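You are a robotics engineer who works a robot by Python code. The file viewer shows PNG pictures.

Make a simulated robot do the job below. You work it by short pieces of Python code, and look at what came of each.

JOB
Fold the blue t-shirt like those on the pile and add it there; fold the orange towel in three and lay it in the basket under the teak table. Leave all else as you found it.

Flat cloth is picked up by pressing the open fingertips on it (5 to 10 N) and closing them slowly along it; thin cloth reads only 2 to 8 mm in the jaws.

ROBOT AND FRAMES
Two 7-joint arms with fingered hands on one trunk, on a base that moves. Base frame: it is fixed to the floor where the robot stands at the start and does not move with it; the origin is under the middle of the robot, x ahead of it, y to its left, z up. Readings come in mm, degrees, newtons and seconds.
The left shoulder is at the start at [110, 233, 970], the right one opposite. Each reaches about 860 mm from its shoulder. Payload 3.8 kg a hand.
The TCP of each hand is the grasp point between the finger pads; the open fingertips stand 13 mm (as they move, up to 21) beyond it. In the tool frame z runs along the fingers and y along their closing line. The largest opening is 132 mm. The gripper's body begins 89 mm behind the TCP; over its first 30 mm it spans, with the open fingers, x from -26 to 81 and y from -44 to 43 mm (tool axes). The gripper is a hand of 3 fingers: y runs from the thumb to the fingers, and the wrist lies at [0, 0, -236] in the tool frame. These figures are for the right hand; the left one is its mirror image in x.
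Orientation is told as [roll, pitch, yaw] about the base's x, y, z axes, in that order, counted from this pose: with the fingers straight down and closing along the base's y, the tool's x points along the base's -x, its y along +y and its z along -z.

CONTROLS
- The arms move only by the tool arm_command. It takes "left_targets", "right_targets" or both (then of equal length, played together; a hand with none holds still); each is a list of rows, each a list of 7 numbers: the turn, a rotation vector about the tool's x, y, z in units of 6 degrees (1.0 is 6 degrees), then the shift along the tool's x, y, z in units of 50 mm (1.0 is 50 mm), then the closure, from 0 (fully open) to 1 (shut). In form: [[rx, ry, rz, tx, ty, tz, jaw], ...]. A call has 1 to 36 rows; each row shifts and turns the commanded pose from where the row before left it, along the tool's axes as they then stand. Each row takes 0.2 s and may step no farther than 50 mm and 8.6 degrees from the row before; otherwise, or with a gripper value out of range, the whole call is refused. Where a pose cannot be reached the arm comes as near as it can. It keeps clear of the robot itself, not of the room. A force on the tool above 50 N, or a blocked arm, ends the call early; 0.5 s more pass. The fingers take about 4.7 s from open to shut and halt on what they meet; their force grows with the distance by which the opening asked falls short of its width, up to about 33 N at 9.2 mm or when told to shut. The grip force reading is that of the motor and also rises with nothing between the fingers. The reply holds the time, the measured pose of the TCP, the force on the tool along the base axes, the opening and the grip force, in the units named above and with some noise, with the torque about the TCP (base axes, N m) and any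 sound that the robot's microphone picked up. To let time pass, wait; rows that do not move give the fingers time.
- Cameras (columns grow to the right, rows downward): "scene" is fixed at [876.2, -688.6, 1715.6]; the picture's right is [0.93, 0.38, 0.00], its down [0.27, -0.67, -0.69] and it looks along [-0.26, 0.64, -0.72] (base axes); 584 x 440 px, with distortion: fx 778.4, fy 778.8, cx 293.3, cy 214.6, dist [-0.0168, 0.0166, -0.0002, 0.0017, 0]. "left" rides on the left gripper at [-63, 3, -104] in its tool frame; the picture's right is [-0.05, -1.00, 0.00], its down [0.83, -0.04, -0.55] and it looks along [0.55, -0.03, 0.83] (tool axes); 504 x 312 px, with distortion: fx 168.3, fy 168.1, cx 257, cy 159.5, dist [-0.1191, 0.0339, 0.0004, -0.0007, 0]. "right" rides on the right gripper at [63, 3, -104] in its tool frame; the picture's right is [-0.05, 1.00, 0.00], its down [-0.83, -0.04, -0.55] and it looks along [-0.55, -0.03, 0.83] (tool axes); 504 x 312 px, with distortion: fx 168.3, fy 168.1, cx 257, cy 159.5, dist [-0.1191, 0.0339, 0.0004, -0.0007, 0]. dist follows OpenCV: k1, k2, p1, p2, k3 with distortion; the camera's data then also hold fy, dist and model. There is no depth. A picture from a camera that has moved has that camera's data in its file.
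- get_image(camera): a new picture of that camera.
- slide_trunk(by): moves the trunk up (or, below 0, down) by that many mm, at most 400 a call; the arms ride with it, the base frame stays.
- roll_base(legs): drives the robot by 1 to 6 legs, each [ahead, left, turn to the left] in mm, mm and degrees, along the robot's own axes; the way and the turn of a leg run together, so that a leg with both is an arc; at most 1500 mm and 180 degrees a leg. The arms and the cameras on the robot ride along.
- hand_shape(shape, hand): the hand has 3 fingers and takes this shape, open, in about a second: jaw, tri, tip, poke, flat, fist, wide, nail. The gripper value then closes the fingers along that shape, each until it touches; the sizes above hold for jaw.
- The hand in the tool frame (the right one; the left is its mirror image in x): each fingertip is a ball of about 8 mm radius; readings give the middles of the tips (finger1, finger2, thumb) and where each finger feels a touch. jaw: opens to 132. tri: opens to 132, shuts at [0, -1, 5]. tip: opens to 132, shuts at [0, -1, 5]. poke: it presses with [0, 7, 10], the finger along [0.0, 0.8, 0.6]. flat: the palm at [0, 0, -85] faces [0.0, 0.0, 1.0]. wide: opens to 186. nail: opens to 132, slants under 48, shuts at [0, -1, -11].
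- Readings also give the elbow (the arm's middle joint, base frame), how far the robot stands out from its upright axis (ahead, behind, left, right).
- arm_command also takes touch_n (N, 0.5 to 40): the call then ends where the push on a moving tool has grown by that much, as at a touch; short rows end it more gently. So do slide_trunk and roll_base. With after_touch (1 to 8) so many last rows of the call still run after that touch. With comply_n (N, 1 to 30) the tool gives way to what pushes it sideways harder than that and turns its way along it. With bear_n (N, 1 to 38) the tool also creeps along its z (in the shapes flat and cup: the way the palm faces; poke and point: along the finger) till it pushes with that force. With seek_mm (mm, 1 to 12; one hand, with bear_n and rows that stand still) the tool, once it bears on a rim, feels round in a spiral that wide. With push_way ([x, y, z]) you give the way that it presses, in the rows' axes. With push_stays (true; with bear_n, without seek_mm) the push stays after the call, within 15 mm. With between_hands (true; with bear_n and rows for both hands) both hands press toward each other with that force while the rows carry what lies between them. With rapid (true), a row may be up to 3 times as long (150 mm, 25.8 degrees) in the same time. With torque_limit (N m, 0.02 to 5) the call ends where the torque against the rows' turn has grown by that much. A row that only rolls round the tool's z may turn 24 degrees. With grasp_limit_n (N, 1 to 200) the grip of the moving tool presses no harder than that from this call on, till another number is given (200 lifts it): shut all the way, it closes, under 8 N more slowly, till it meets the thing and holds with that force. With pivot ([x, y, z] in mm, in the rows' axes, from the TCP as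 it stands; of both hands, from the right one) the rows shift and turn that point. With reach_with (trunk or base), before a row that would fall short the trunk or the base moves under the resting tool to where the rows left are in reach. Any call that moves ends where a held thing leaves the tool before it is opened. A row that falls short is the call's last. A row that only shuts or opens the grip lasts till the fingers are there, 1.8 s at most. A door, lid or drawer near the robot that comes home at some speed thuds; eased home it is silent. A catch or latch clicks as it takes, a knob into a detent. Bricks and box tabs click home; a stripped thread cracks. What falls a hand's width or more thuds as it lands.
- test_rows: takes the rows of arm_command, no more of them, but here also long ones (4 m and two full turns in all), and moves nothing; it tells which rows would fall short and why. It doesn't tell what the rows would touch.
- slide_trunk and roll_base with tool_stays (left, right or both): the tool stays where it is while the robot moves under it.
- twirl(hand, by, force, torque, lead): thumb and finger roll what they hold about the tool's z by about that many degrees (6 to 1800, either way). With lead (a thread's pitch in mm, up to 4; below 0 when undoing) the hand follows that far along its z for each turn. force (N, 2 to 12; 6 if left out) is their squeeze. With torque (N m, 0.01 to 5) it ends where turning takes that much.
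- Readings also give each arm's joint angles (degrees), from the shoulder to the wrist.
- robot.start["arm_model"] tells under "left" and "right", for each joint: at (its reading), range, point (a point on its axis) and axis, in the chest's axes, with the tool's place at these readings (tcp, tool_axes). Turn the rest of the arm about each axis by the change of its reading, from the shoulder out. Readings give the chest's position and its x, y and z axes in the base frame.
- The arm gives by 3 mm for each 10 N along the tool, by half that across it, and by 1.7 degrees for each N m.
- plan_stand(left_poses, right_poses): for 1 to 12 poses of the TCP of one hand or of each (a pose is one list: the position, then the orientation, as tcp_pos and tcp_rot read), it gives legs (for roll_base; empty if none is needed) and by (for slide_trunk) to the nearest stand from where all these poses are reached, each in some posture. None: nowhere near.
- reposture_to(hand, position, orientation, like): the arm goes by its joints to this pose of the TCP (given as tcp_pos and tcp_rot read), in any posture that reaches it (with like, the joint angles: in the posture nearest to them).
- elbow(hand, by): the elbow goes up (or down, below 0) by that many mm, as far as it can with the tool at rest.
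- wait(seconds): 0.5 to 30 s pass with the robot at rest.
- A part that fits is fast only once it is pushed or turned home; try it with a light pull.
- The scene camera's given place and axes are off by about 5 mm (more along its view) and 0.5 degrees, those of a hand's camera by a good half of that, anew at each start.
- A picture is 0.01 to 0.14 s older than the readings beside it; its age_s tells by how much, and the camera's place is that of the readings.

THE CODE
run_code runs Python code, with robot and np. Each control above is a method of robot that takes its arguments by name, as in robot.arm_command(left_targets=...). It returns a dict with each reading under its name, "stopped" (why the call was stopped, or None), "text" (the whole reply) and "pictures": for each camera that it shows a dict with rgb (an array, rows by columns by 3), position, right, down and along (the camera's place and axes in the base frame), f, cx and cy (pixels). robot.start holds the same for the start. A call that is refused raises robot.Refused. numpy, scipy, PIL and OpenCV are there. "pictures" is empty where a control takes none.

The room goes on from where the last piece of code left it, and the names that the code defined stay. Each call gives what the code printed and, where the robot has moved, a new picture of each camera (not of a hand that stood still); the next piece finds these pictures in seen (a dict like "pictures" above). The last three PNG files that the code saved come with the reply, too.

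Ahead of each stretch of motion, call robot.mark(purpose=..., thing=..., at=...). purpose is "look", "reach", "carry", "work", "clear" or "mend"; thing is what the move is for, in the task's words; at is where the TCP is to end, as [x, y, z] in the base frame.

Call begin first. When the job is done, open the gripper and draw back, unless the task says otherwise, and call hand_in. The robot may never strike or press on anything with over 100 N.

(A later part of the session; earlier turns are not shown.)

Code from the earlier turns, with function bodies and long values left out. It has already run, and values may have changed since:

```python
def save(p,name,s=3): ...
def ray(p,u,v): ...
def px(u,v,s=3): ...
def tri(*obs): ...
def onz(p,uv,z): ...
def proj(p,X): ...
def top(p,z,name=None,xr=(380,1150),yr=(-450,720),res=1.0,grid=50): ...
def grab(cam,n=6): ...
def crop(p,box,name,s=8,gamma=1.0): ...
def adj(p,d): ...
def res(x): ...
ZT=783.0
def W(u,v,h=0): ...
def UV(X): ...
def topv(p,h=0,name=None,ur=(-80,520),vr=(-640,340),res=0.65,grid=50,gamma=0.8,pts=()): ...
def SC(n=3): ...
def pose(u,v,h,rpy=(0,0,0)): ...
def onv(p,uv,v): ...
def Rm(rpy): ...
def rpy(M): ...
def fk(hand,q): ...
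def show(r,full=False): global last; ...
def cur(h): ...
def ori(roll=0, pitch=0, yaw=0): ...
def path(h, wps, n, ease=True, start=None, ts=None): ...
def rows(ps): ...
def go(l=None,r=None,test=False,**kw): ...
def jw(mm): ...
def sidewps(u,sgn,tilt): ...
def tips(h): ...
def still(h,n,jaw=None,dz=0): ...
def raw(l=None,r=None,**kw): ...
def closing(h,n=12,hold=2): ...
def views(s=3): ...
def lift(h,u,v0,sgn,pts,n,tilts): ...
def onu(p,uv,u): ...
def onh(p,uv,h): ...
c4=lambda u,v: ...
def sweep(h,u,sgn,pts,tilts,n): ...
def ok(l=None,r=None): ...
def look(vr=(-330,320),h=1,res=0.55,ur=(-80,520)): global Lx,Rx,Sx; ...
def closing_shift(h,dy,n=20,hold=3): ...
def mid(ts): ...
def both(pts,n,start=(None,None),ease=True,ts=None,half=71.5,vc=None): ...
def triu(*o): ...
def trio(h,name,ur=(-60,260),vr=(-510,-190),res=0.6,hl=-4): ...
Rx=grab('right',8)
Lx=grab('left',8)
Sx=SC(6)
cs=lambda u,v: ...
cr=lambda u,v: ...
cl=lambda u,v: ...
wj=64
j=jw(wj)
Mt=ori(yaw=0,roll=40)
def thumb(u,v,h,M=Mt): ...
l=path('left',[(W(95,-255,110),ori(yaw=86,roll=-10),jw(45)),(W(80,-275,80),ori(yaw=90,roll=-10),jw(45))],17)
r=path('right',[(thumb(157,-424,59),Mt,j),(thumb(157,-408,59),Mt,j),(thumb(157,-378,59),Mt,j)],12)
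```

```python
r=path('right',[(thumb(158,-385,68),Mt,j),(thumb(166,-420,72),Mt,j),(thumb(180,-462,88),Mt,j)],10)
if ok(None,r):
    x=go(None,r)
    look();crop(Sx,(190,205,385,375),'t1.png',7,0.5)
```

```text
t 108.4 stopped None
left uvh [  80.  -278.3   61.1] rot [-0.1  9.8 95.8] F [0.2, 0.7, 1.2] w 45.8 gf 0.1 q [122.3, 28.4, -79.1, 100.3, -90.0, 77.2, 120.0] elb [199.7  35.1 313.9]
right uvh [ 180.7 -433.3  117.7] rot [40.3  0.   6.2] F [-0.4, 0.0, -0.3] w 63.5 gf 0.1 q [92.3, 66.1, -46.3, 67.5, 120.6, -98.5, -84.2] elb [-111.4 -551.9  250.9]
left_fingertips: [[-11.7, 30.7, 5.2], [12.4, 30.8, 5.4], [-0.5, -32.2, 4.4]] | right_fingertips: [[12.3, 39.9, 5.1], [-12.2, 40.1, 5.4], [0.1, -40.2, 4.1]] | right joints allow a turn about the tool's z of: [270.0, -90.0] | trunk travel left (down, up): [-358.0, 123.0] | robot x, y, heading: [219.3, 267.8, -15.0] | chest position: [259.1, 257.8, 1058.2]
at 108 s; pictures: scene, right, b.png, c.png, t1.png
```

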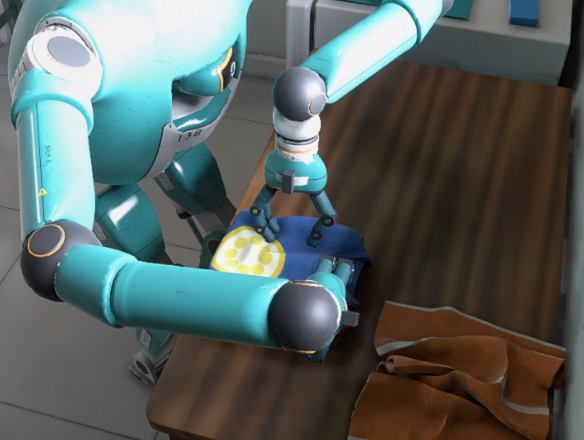

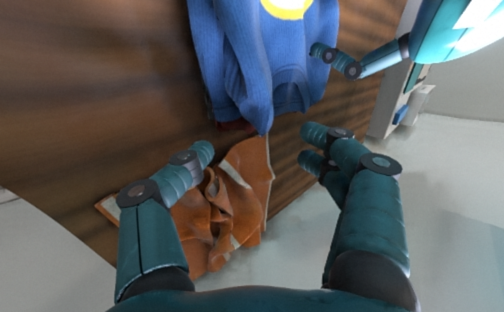

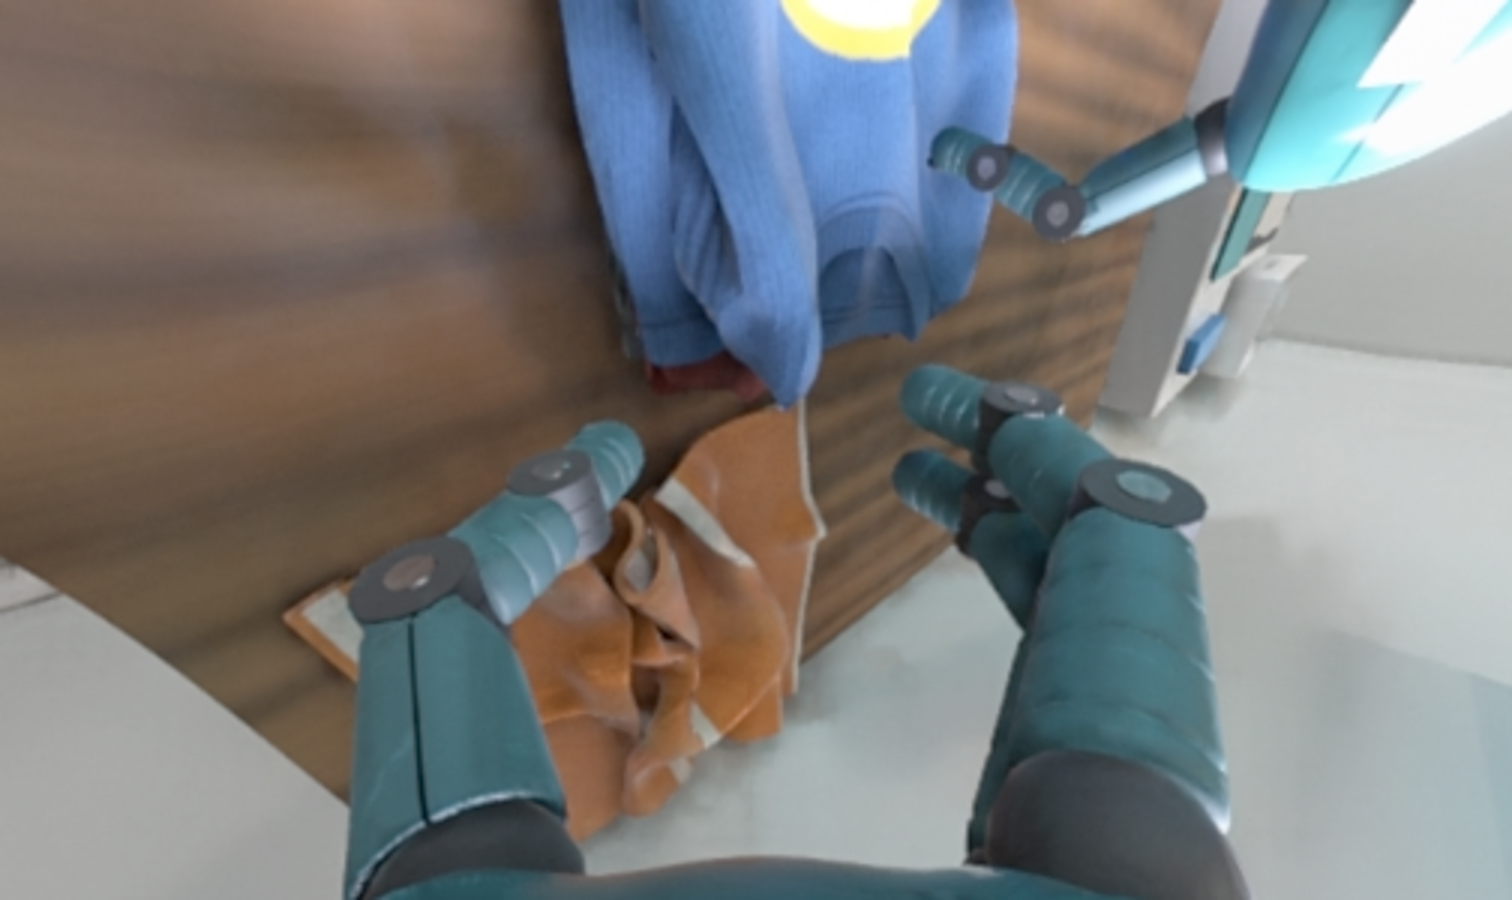

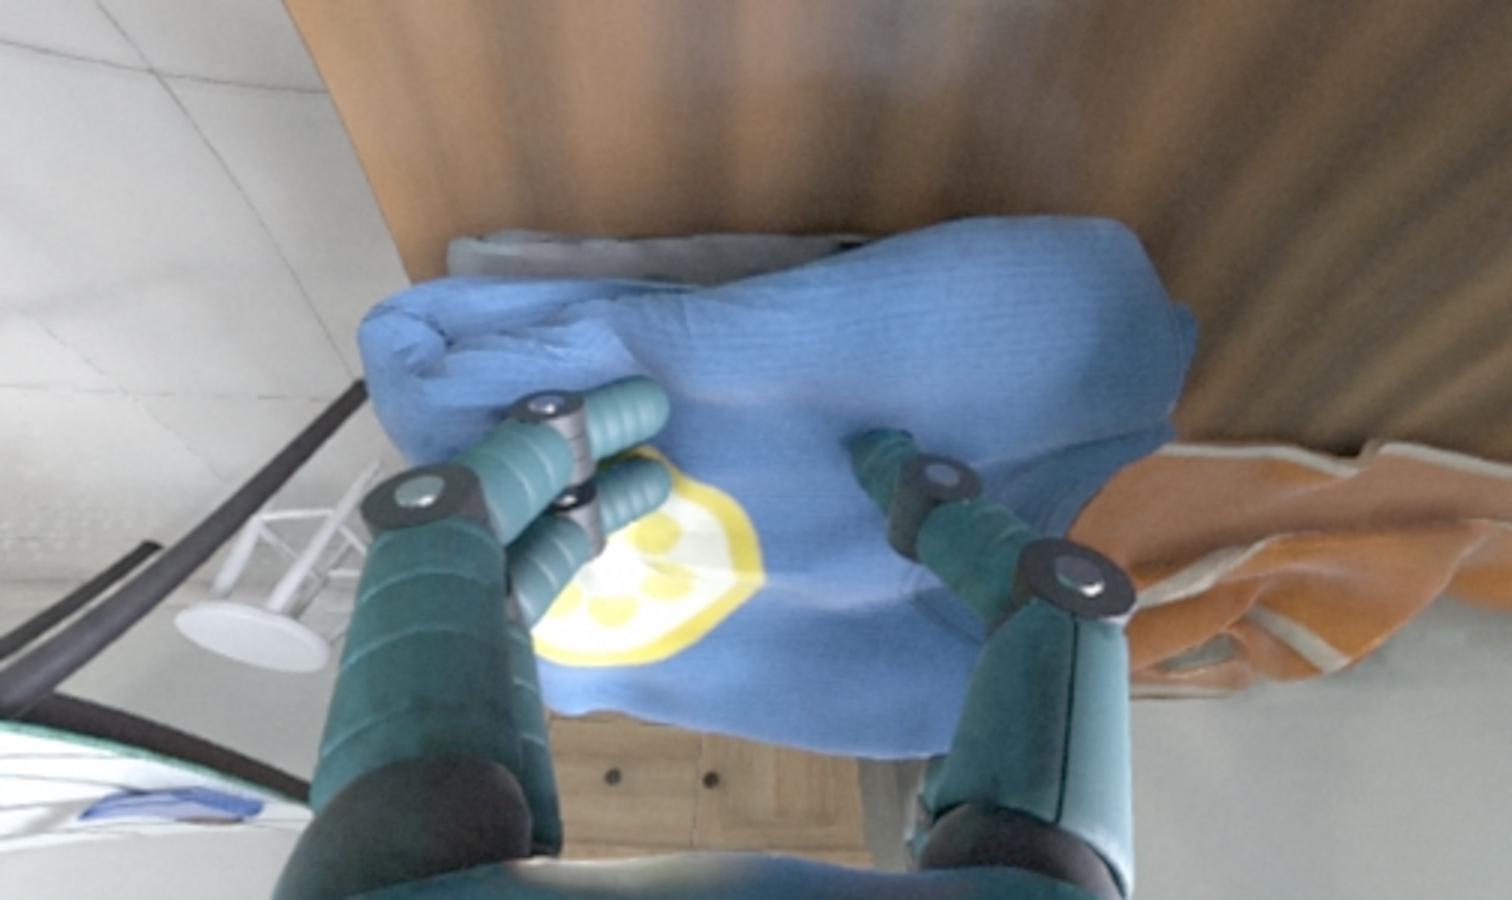

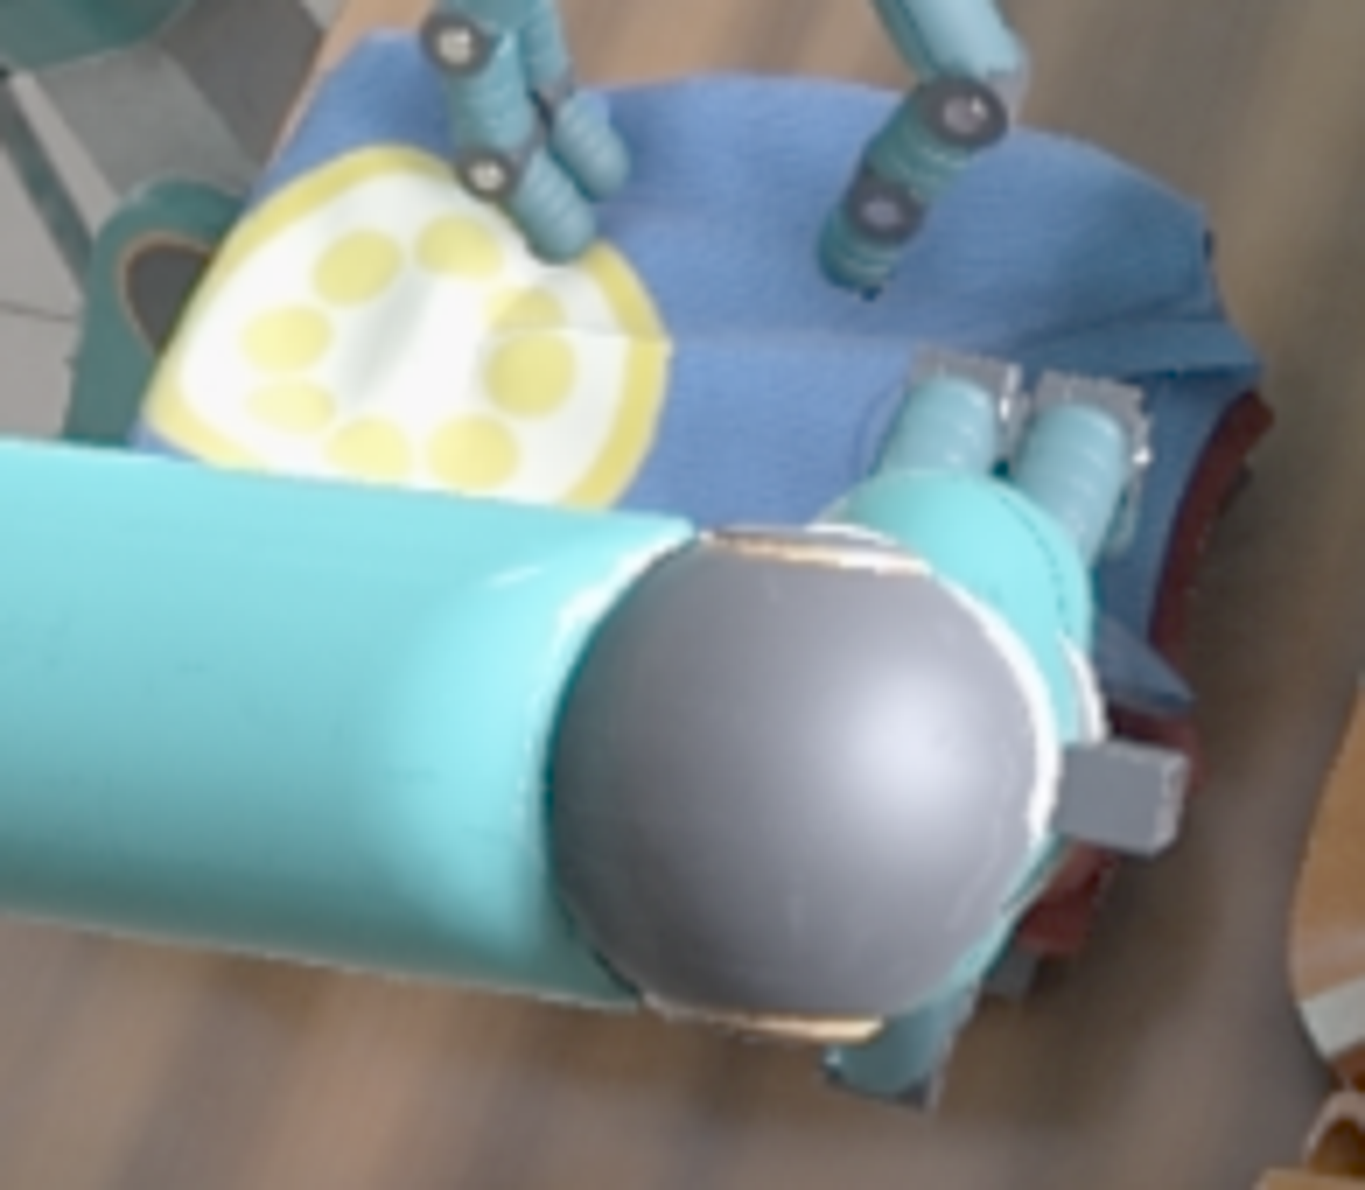

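```python
def triray(pA,uvA,pB,curveB):
    best=None
    pts=np.array(curveB,float)
    for i in range(len(pts)-1):
        for t in np.linspace(0,1,30):
            q=pts[i]*(1-t)+pts[i+1]*t
            X,e=tri((pA,uvA),(pB,px(*q)))
            if best is None or e[0]<best[1]:best=(UV(X),e[0])
    return best
ridge=[(752,0),(770,100),(795,200),(812,280),(815,340),(790,400)]
for q in[(930,757),(850,752),(780,740),(700,724)]:print(triray(Lx,px(*q),Rx,ridge))
for hh in(42,48):print('hem',onh(Rx,px(645,360),hh),onh(Rx,px(600,220),hh),onh(Rx,px(562,20),hh),'left',onh(Lx,px(1110,218),hh),onh(Lx,px(430,280),hh+8))
print('lobe',[onh(Rx,px(678,265),hh) for hh in(55,62,70)])
```

```text
(array([ 145.9, -396. ,   93.7]), 0.1)
(array([ 116.6, -401.2,   90.2]), 0.2)
(array([  90. , -403.5,   85.3]), 0.1)
(array([  70.6, -396.9,   79. ]), 11.9)
hem [ 177.  -425.8   42. ] [ 130.8 -432.2   42. ] [  82.2 -432.3   42. ] left [ 150.4 -223.6   42. ] [   4.3 -241.8   50. ]
hem [ 174.8 -428.4   48. ] [ 130.3 -434.7   48. ] [  83.5 -434.8   48. ] left [ 146.4 -222.3   48. ] [   8.5 -239.4   56. ]
lobe [array([ 145.7, -415.1,   55. ]), array([ 144.4, -419.2,   62. ]), array([ 142.9, -423.7,   70. ])]
at 108 s; pictures: none, as the robot has not moved
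```

```python
Mf=ori(yaw=0,roll=15)
def fing(u,v,h,M=Mf): return W(u,v,h)-M@np.array([0,wj/2+8,5.])
r=path('right',[(fing(150,-362,112,ori(roll=24)),ori(roll=24),j),(fing(135,-358,78),Mf,j)],7)
r2=path('right',[(fing(135,-372,70),Mf,j),(fing(135,-392,68),Mf,j),(fing(135,-404,68),Mf,j)],8,start=r[-1])
if ok(None,r+r2[1:]):
    x=go(None,r)
    r2=path('right',[(fing(135,-372,70),Mf,j),(fing(135,-392,68),Mf,j),(fing(135,-404,68),Mf,j)],8)
    x=go(None,r2,touch_n=2.5)
    look();crop(Sx,(190,205,385,375),'t1.png',7,0.5)
```

```text
t 110.3 stopped None
left uvh [  79.8 -278.2   60.8] rot [ 0.   9.8 95.8] F [0.0, 0.6, 1.2] w 45.8 gf 0.0 q [122.1, 28.4, -79.2, 100.3, -90.1, 77.1, 120.0] elb [199.7  35.1 313.9]
right uvh [ 134.4 -398.4   72. ] rot [15.  -0.4  6. ] F [-0.2, 0.1, -0.1] w 63.5 gf 0.2 q [91.7, 73.2, -52.8, 100.4, 102.4, -89.2, -62.3] elb [-143.4 -567.6  267. ]
left_fingertips: [[-12.0, 29.4, 5.5], [12.4, 30.8, 5.4], [-0.5, -32.2, 4.4]] | right_fingertips: [[12.3, 39.9, 5.1], [-12.2, 40.1, 5.4], [0.1, -40.2, 4.1]] | right joints allow a turn about the tool's z of: [240.0, -110.0] | trunk travel left (down, up): [-358.0, 123.0] | robot x, y, heading: [219.2, 267.8, -15.0] | chest position: [258.7, 257.9, 1059.4]
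t 112.8 stopped None
left uvh [  80.  -278.3   61. ] rot [-0.1  9.8 95.8] F [0.2, 0.2, 1.0] w 46.2 gf 0.0 q [122.1, 28.4, -79.2, 100.3, -90.1, 77.1, 120.0] elb [199.7  35.1 313.9]
right uvh [ 135.2 -443.1   62.8] rot [15.   0.1  6. ] F [-0.1, 0.5, 0.4] w 64.0 gf 0.1 q [89.7, 74.8, -52.2, 94.1, 102.5, -90.3, -70.6] elb [-153.7 -571.7  265.1]
left_fingertips: [[-11.5, 30.1, 4.6], [12.4, 30.8, 5.4], [-0.5, -32.2, 4.4]] | right_fingertips: [[12.0, 40.8, 4.6], [-12.2, 40.1, 5.4], [0.1, -40.2, 4.1]] | right joints allow a turn about the tool's z of: [240.0, -100.0] | trunk travel left (down, up): [-358.0, 123.0] | robot x, y, heading: [219.3, 267.7, -15.0] | chest position: [258.8, 258.0, 1059.3]
at 113 s; pictures: scene, right, b.png, c.png, t1.png
```

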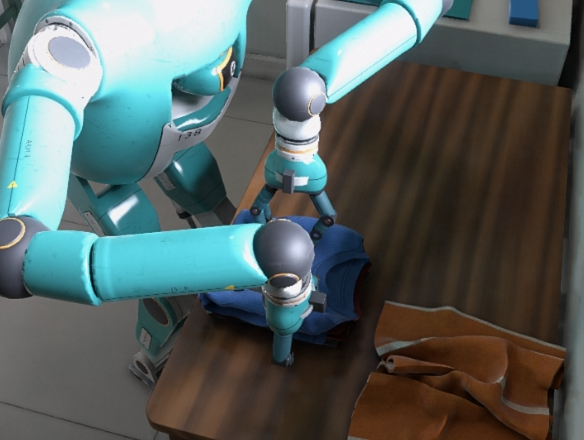

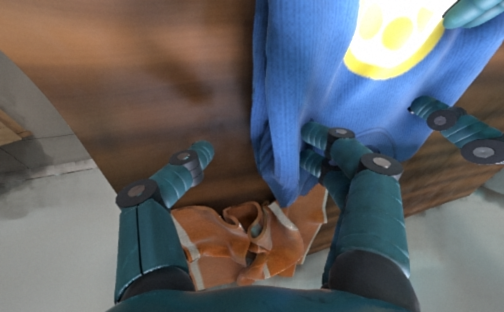

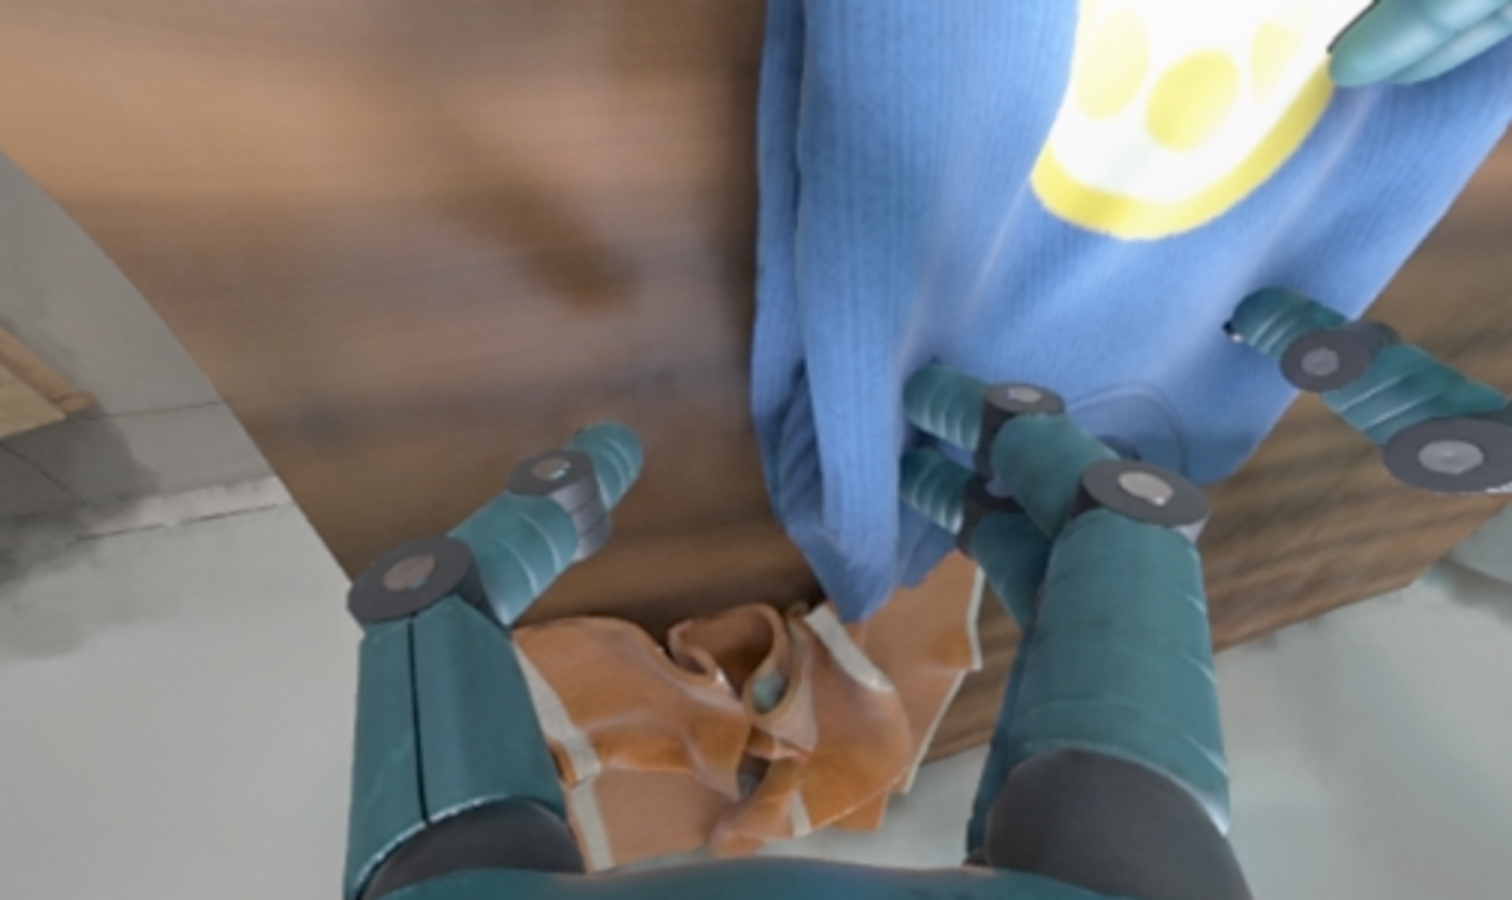

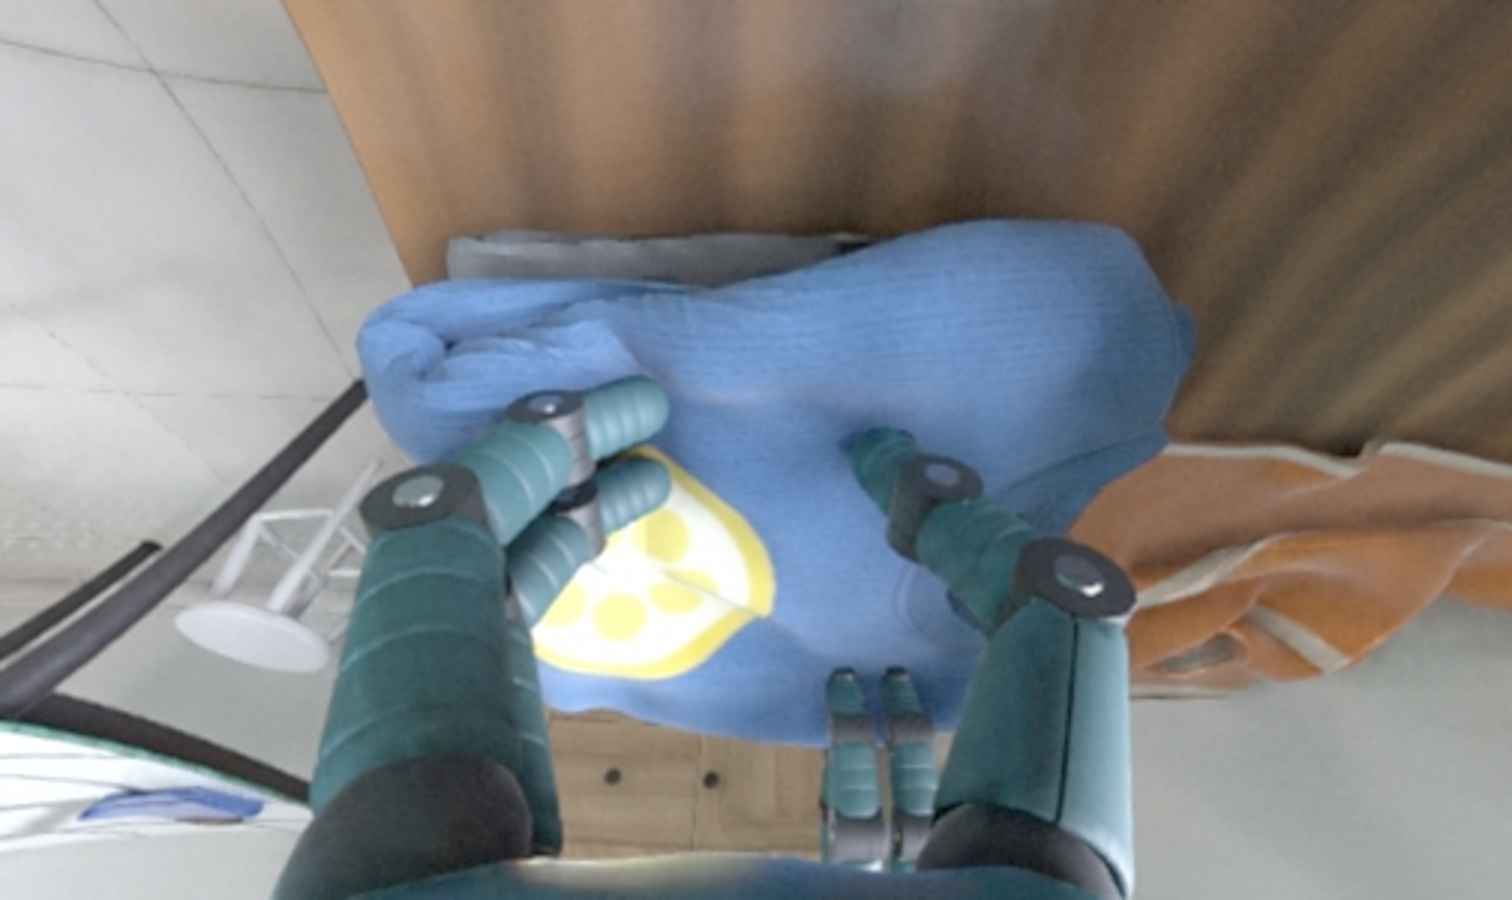

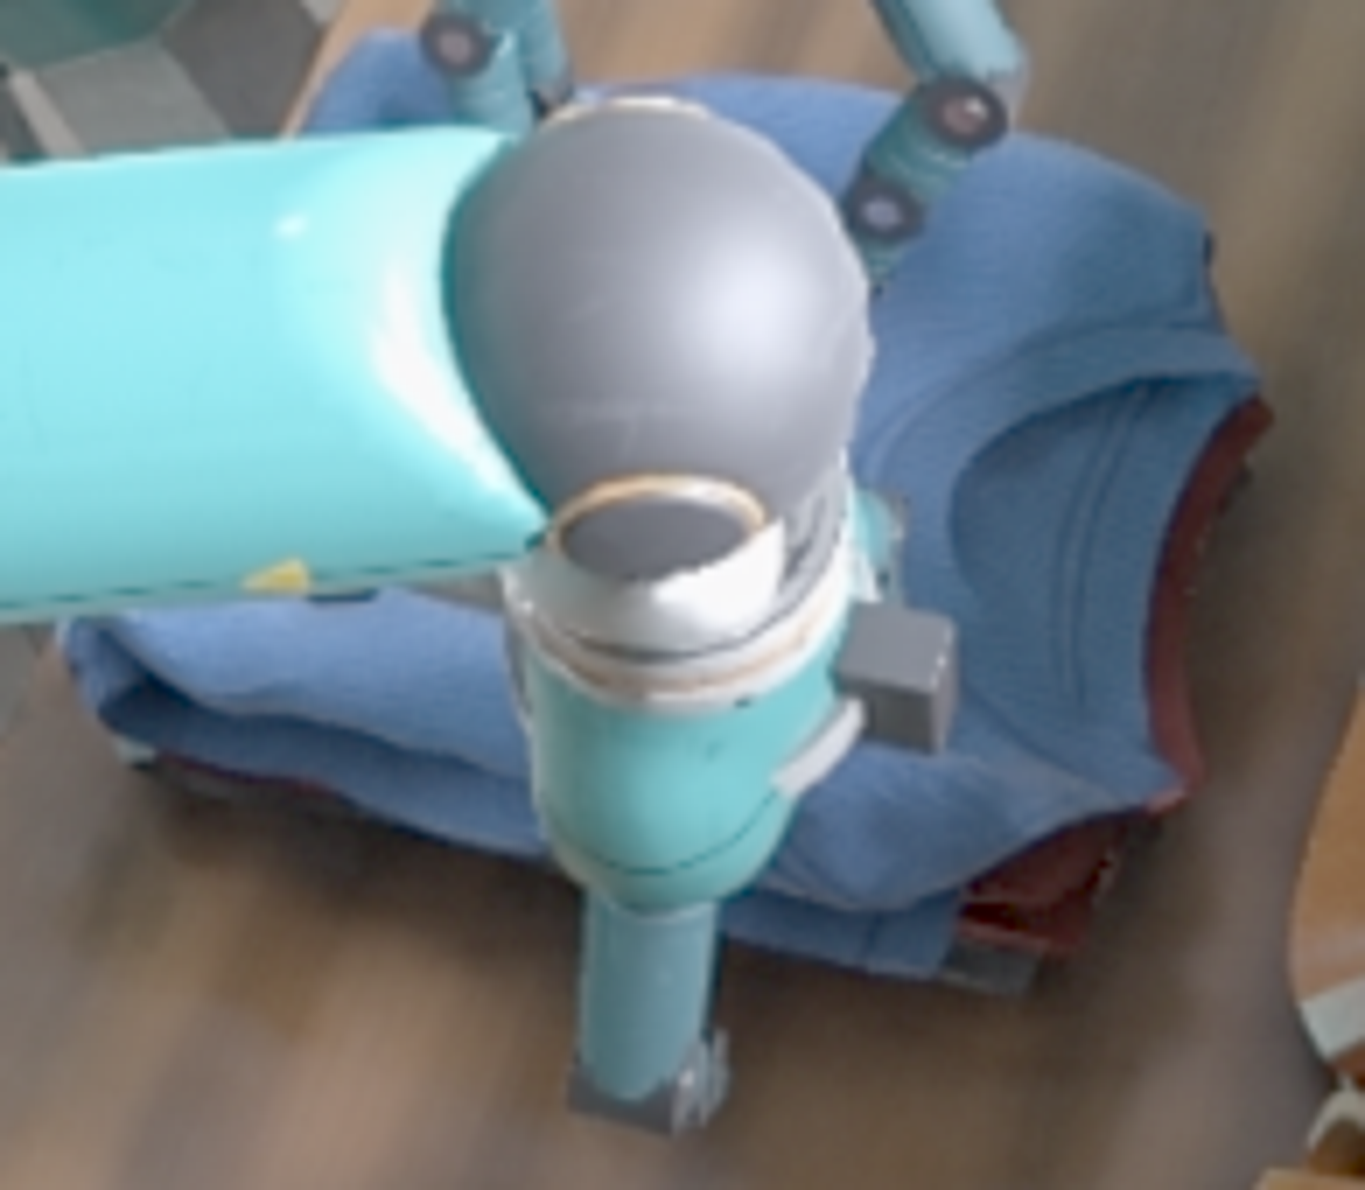

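```python
robot.mark(purpose='clear',thing='blue t-shirt',at=list(W(215,-420,170)))
r=path('right',[(fing(135,-390,68),Mf,j),(fing(138,-386,85),Mf,j),(W(165,-420,135),ori(roll=6),jw(50)),(W(215,-420,170),ori(),jw(44))],14,ts=[0,3,5,9,14])
l=path('left',[(W(80,-278,61),ori(yaw=90,roll=-10),jw(45)),(W(84,-272,85),ori(yaw=88,roll=-10),jw(45)),(W(170,-190,150),ori(yaw=62,roll=-5),jw(42)),(W(260,-140,170),ori(yaw=32),jw(40))],14,ts=[0,2,4,9,14])
if ok(l,r):
    x=go(l,r);look();trio(55,'t1.png',vr=(-490,-170));crop(Sx,(190,205,385,375),'c.png',7,0.5)
```

```text
t 116.4 stopped None
left uvh [ 260.2 -140.1  169.4] rot [ 0.3 -0.1 37.8] F [0.3, 0.3, 0.1] w 40.6 gf 0.0 q [124.1, 50.4, -71.4, 88.4, -78.0, 98.8, 30.0] elb [222.7 151.2 354.9]
right uvh [ 215.7 -419.9  169.6] rot [-0.1  0.1  5.9] F [0.0, 0.1, 0.2] w 43.4 gf 0.1 q [115.3, 60.1, -62.7, 78.6, 94.6, -104.7, -65.4] elb [ -57.1 -512.3  329. ]
left_fingertips: [[-12.2, 28.0, 4.7], [11.9, 28.0, 5.1], [-0.2, -29.4, 3.7]] | right_fingertips: [[12.4, 31.5, 6.0], [-11.8, 31.0, 6.1], [-0.7, -31.2, 4.4]] | left joints allow a turn about the tool's z of: [200.0, -140.0] | right joints allow a turn about the tool's z of: [240.0, -100.0] | trunk travel left (down, up): [-358.0, 123.0] | robot x, y, heading: [219.3, 267.8, -15.0] | chest position: [259.2, 257.8, 1057.7]
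at 116 s; pictures: scene, right, left, b.png, t1.png, c.png
```

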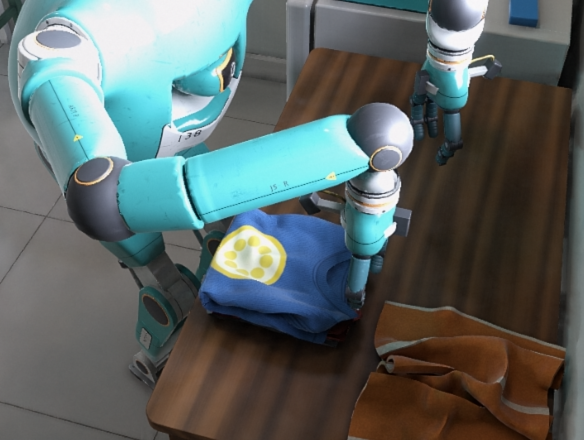

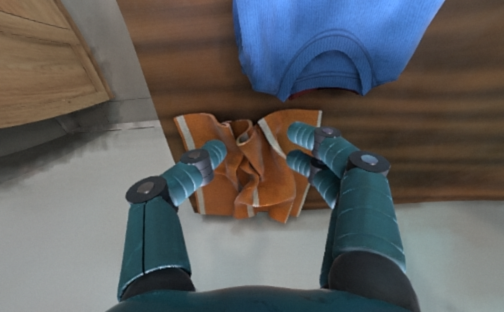

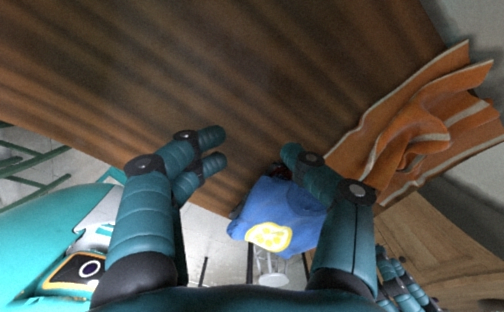

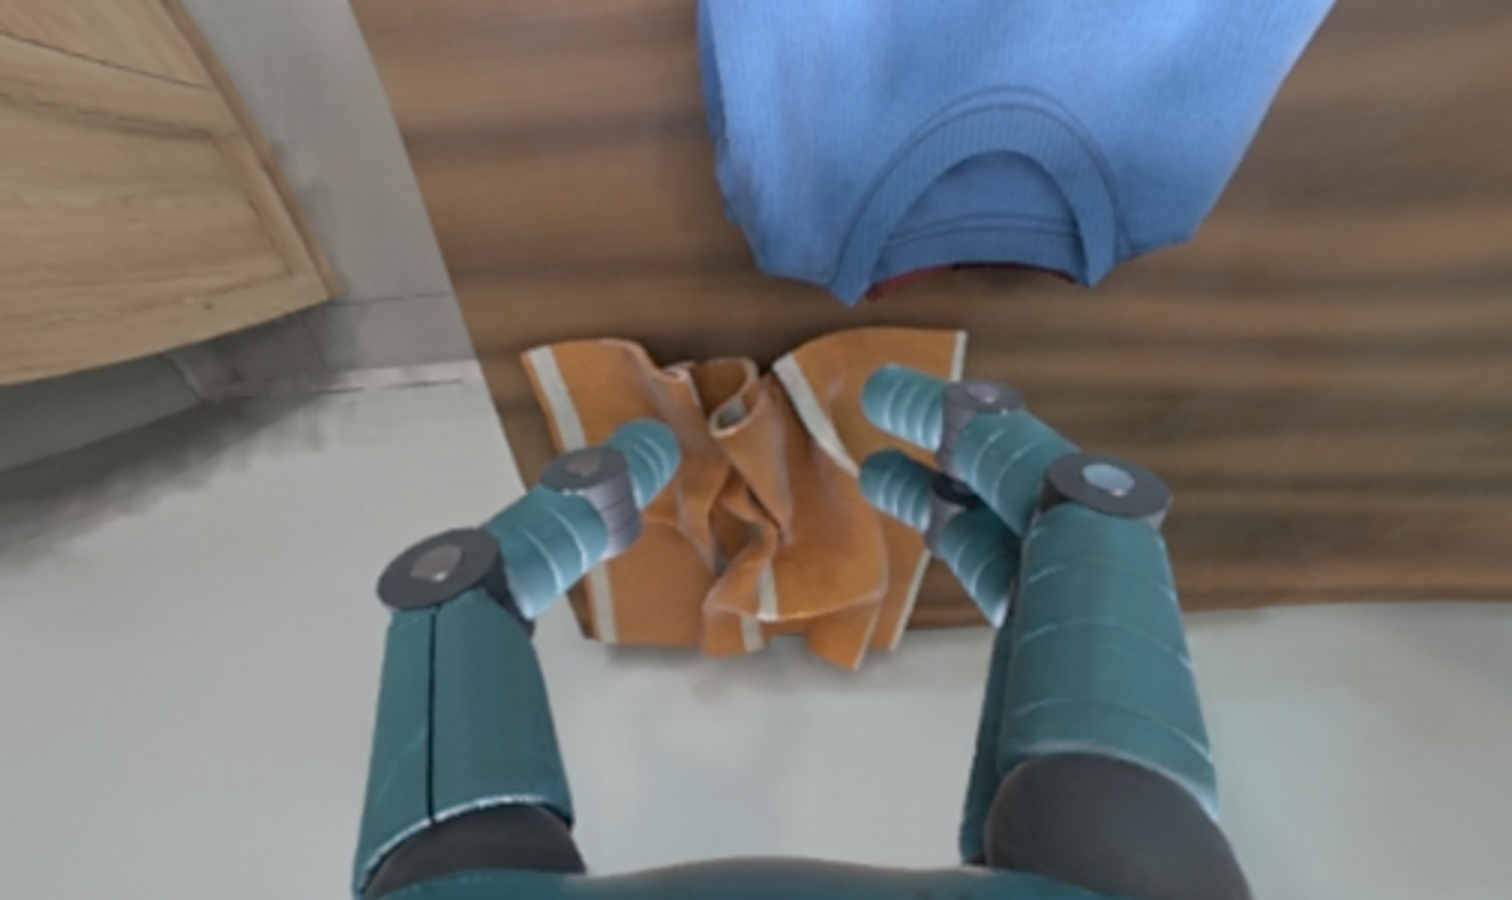

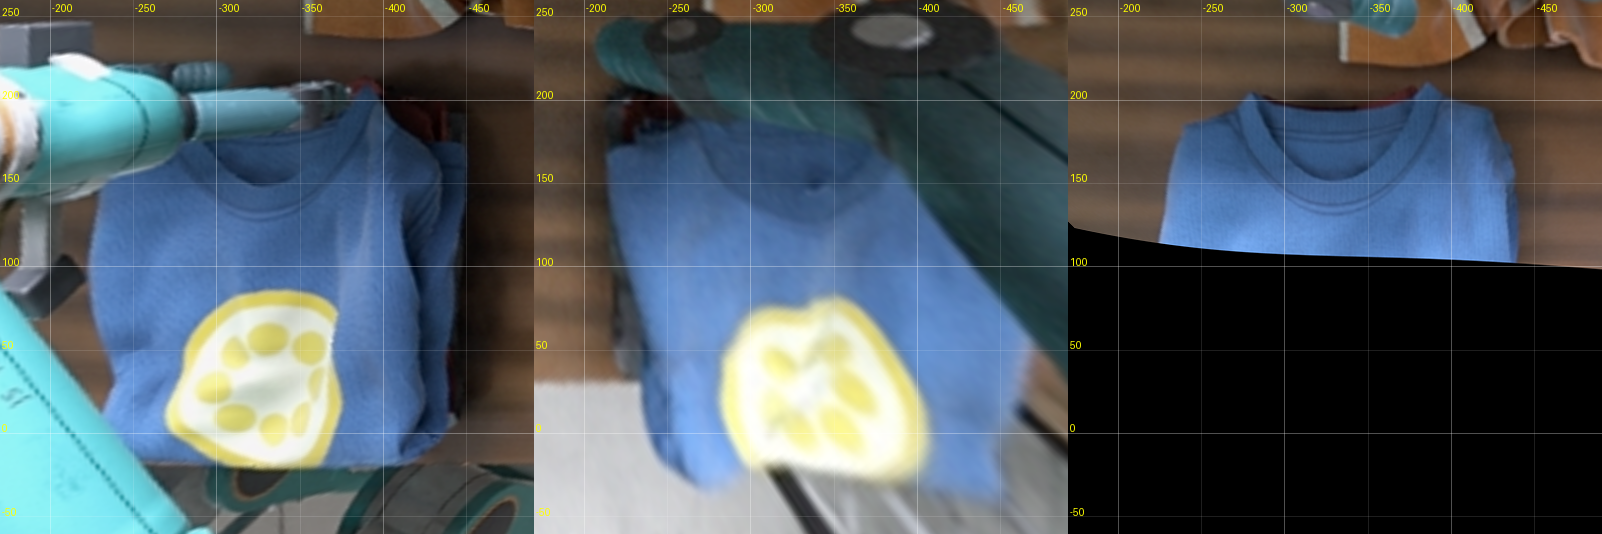

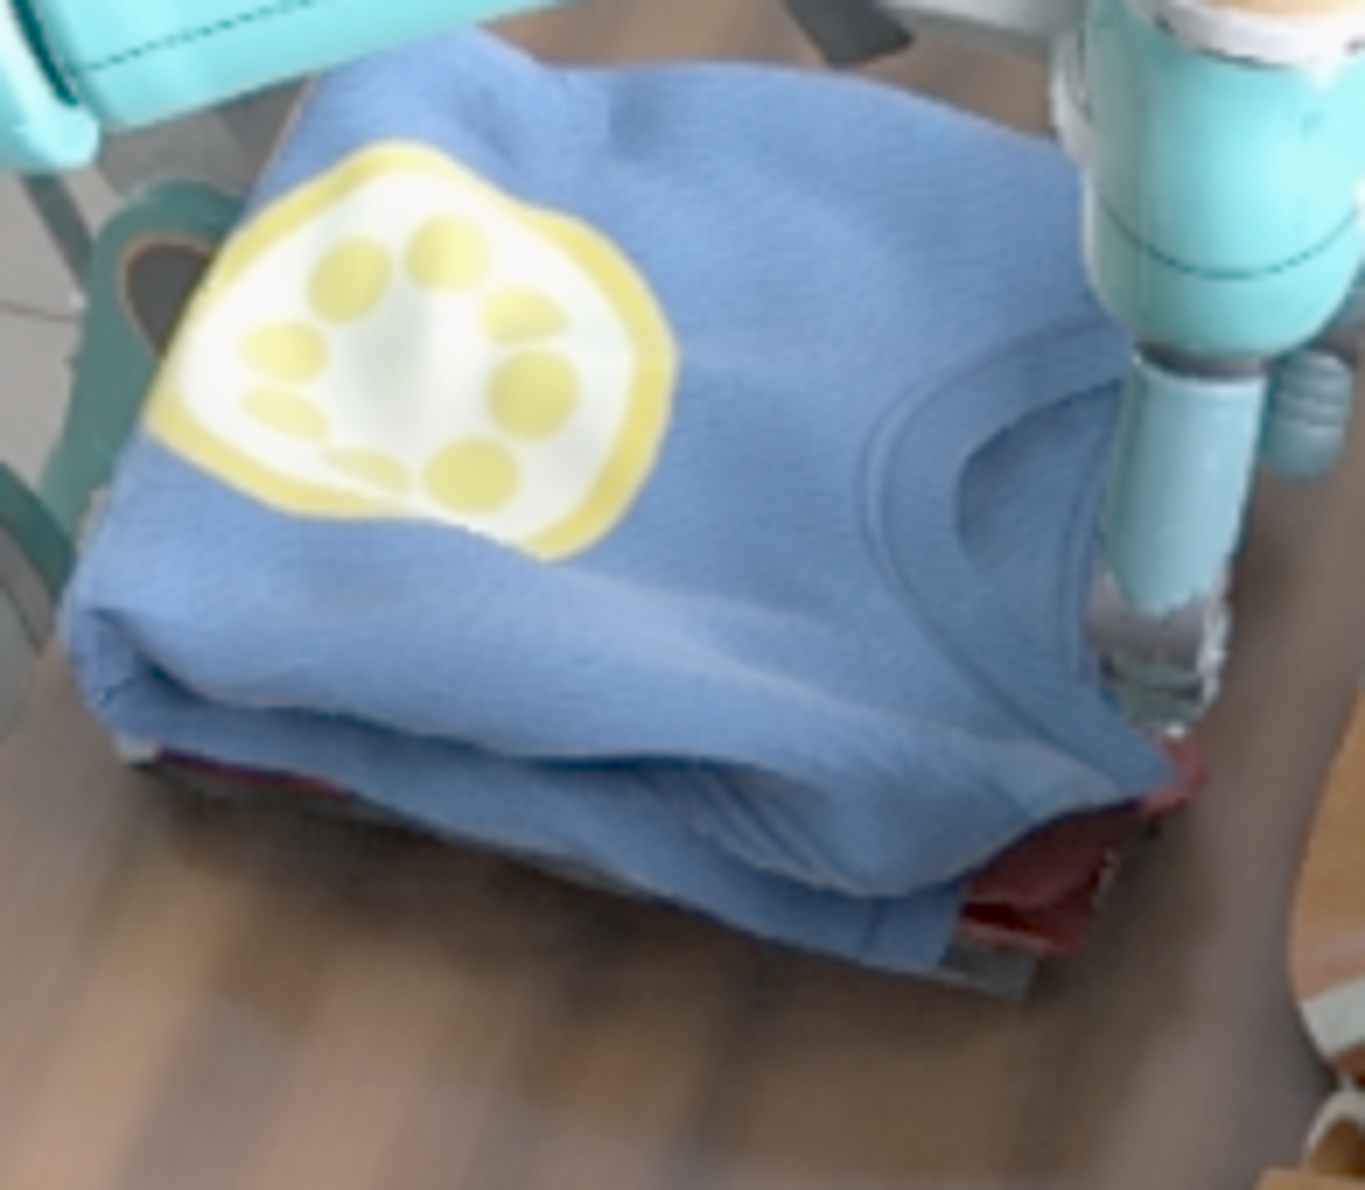

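```python
Rx=grab('right',6);Lx=grab('left',6)
topv(Rx,3,'b.png',ur=(200,560),vr=(-620,-260),res=0.35);topv(Lx,-1,'c.png',ur=(200,560),vr=(-620,-260),res=0.35,gamma=0.55)
crop(Lx,(310,25,504,220),'t1.png',6,0.55)
print('wall/floor',onh(Rx,px(400,372),-ZT),onh(Rx,px(400,385),-ZT+80))
print('knee',triu((Sx,(213,247)),(Rx,(0,0))) if False else '')
```

```text
wall/floor [  508.6 -1302.9  -783. ] [  511.  -1249.5  -703. ]
knee
at 116 s; pictures: b.png, c.png, t1.png
```

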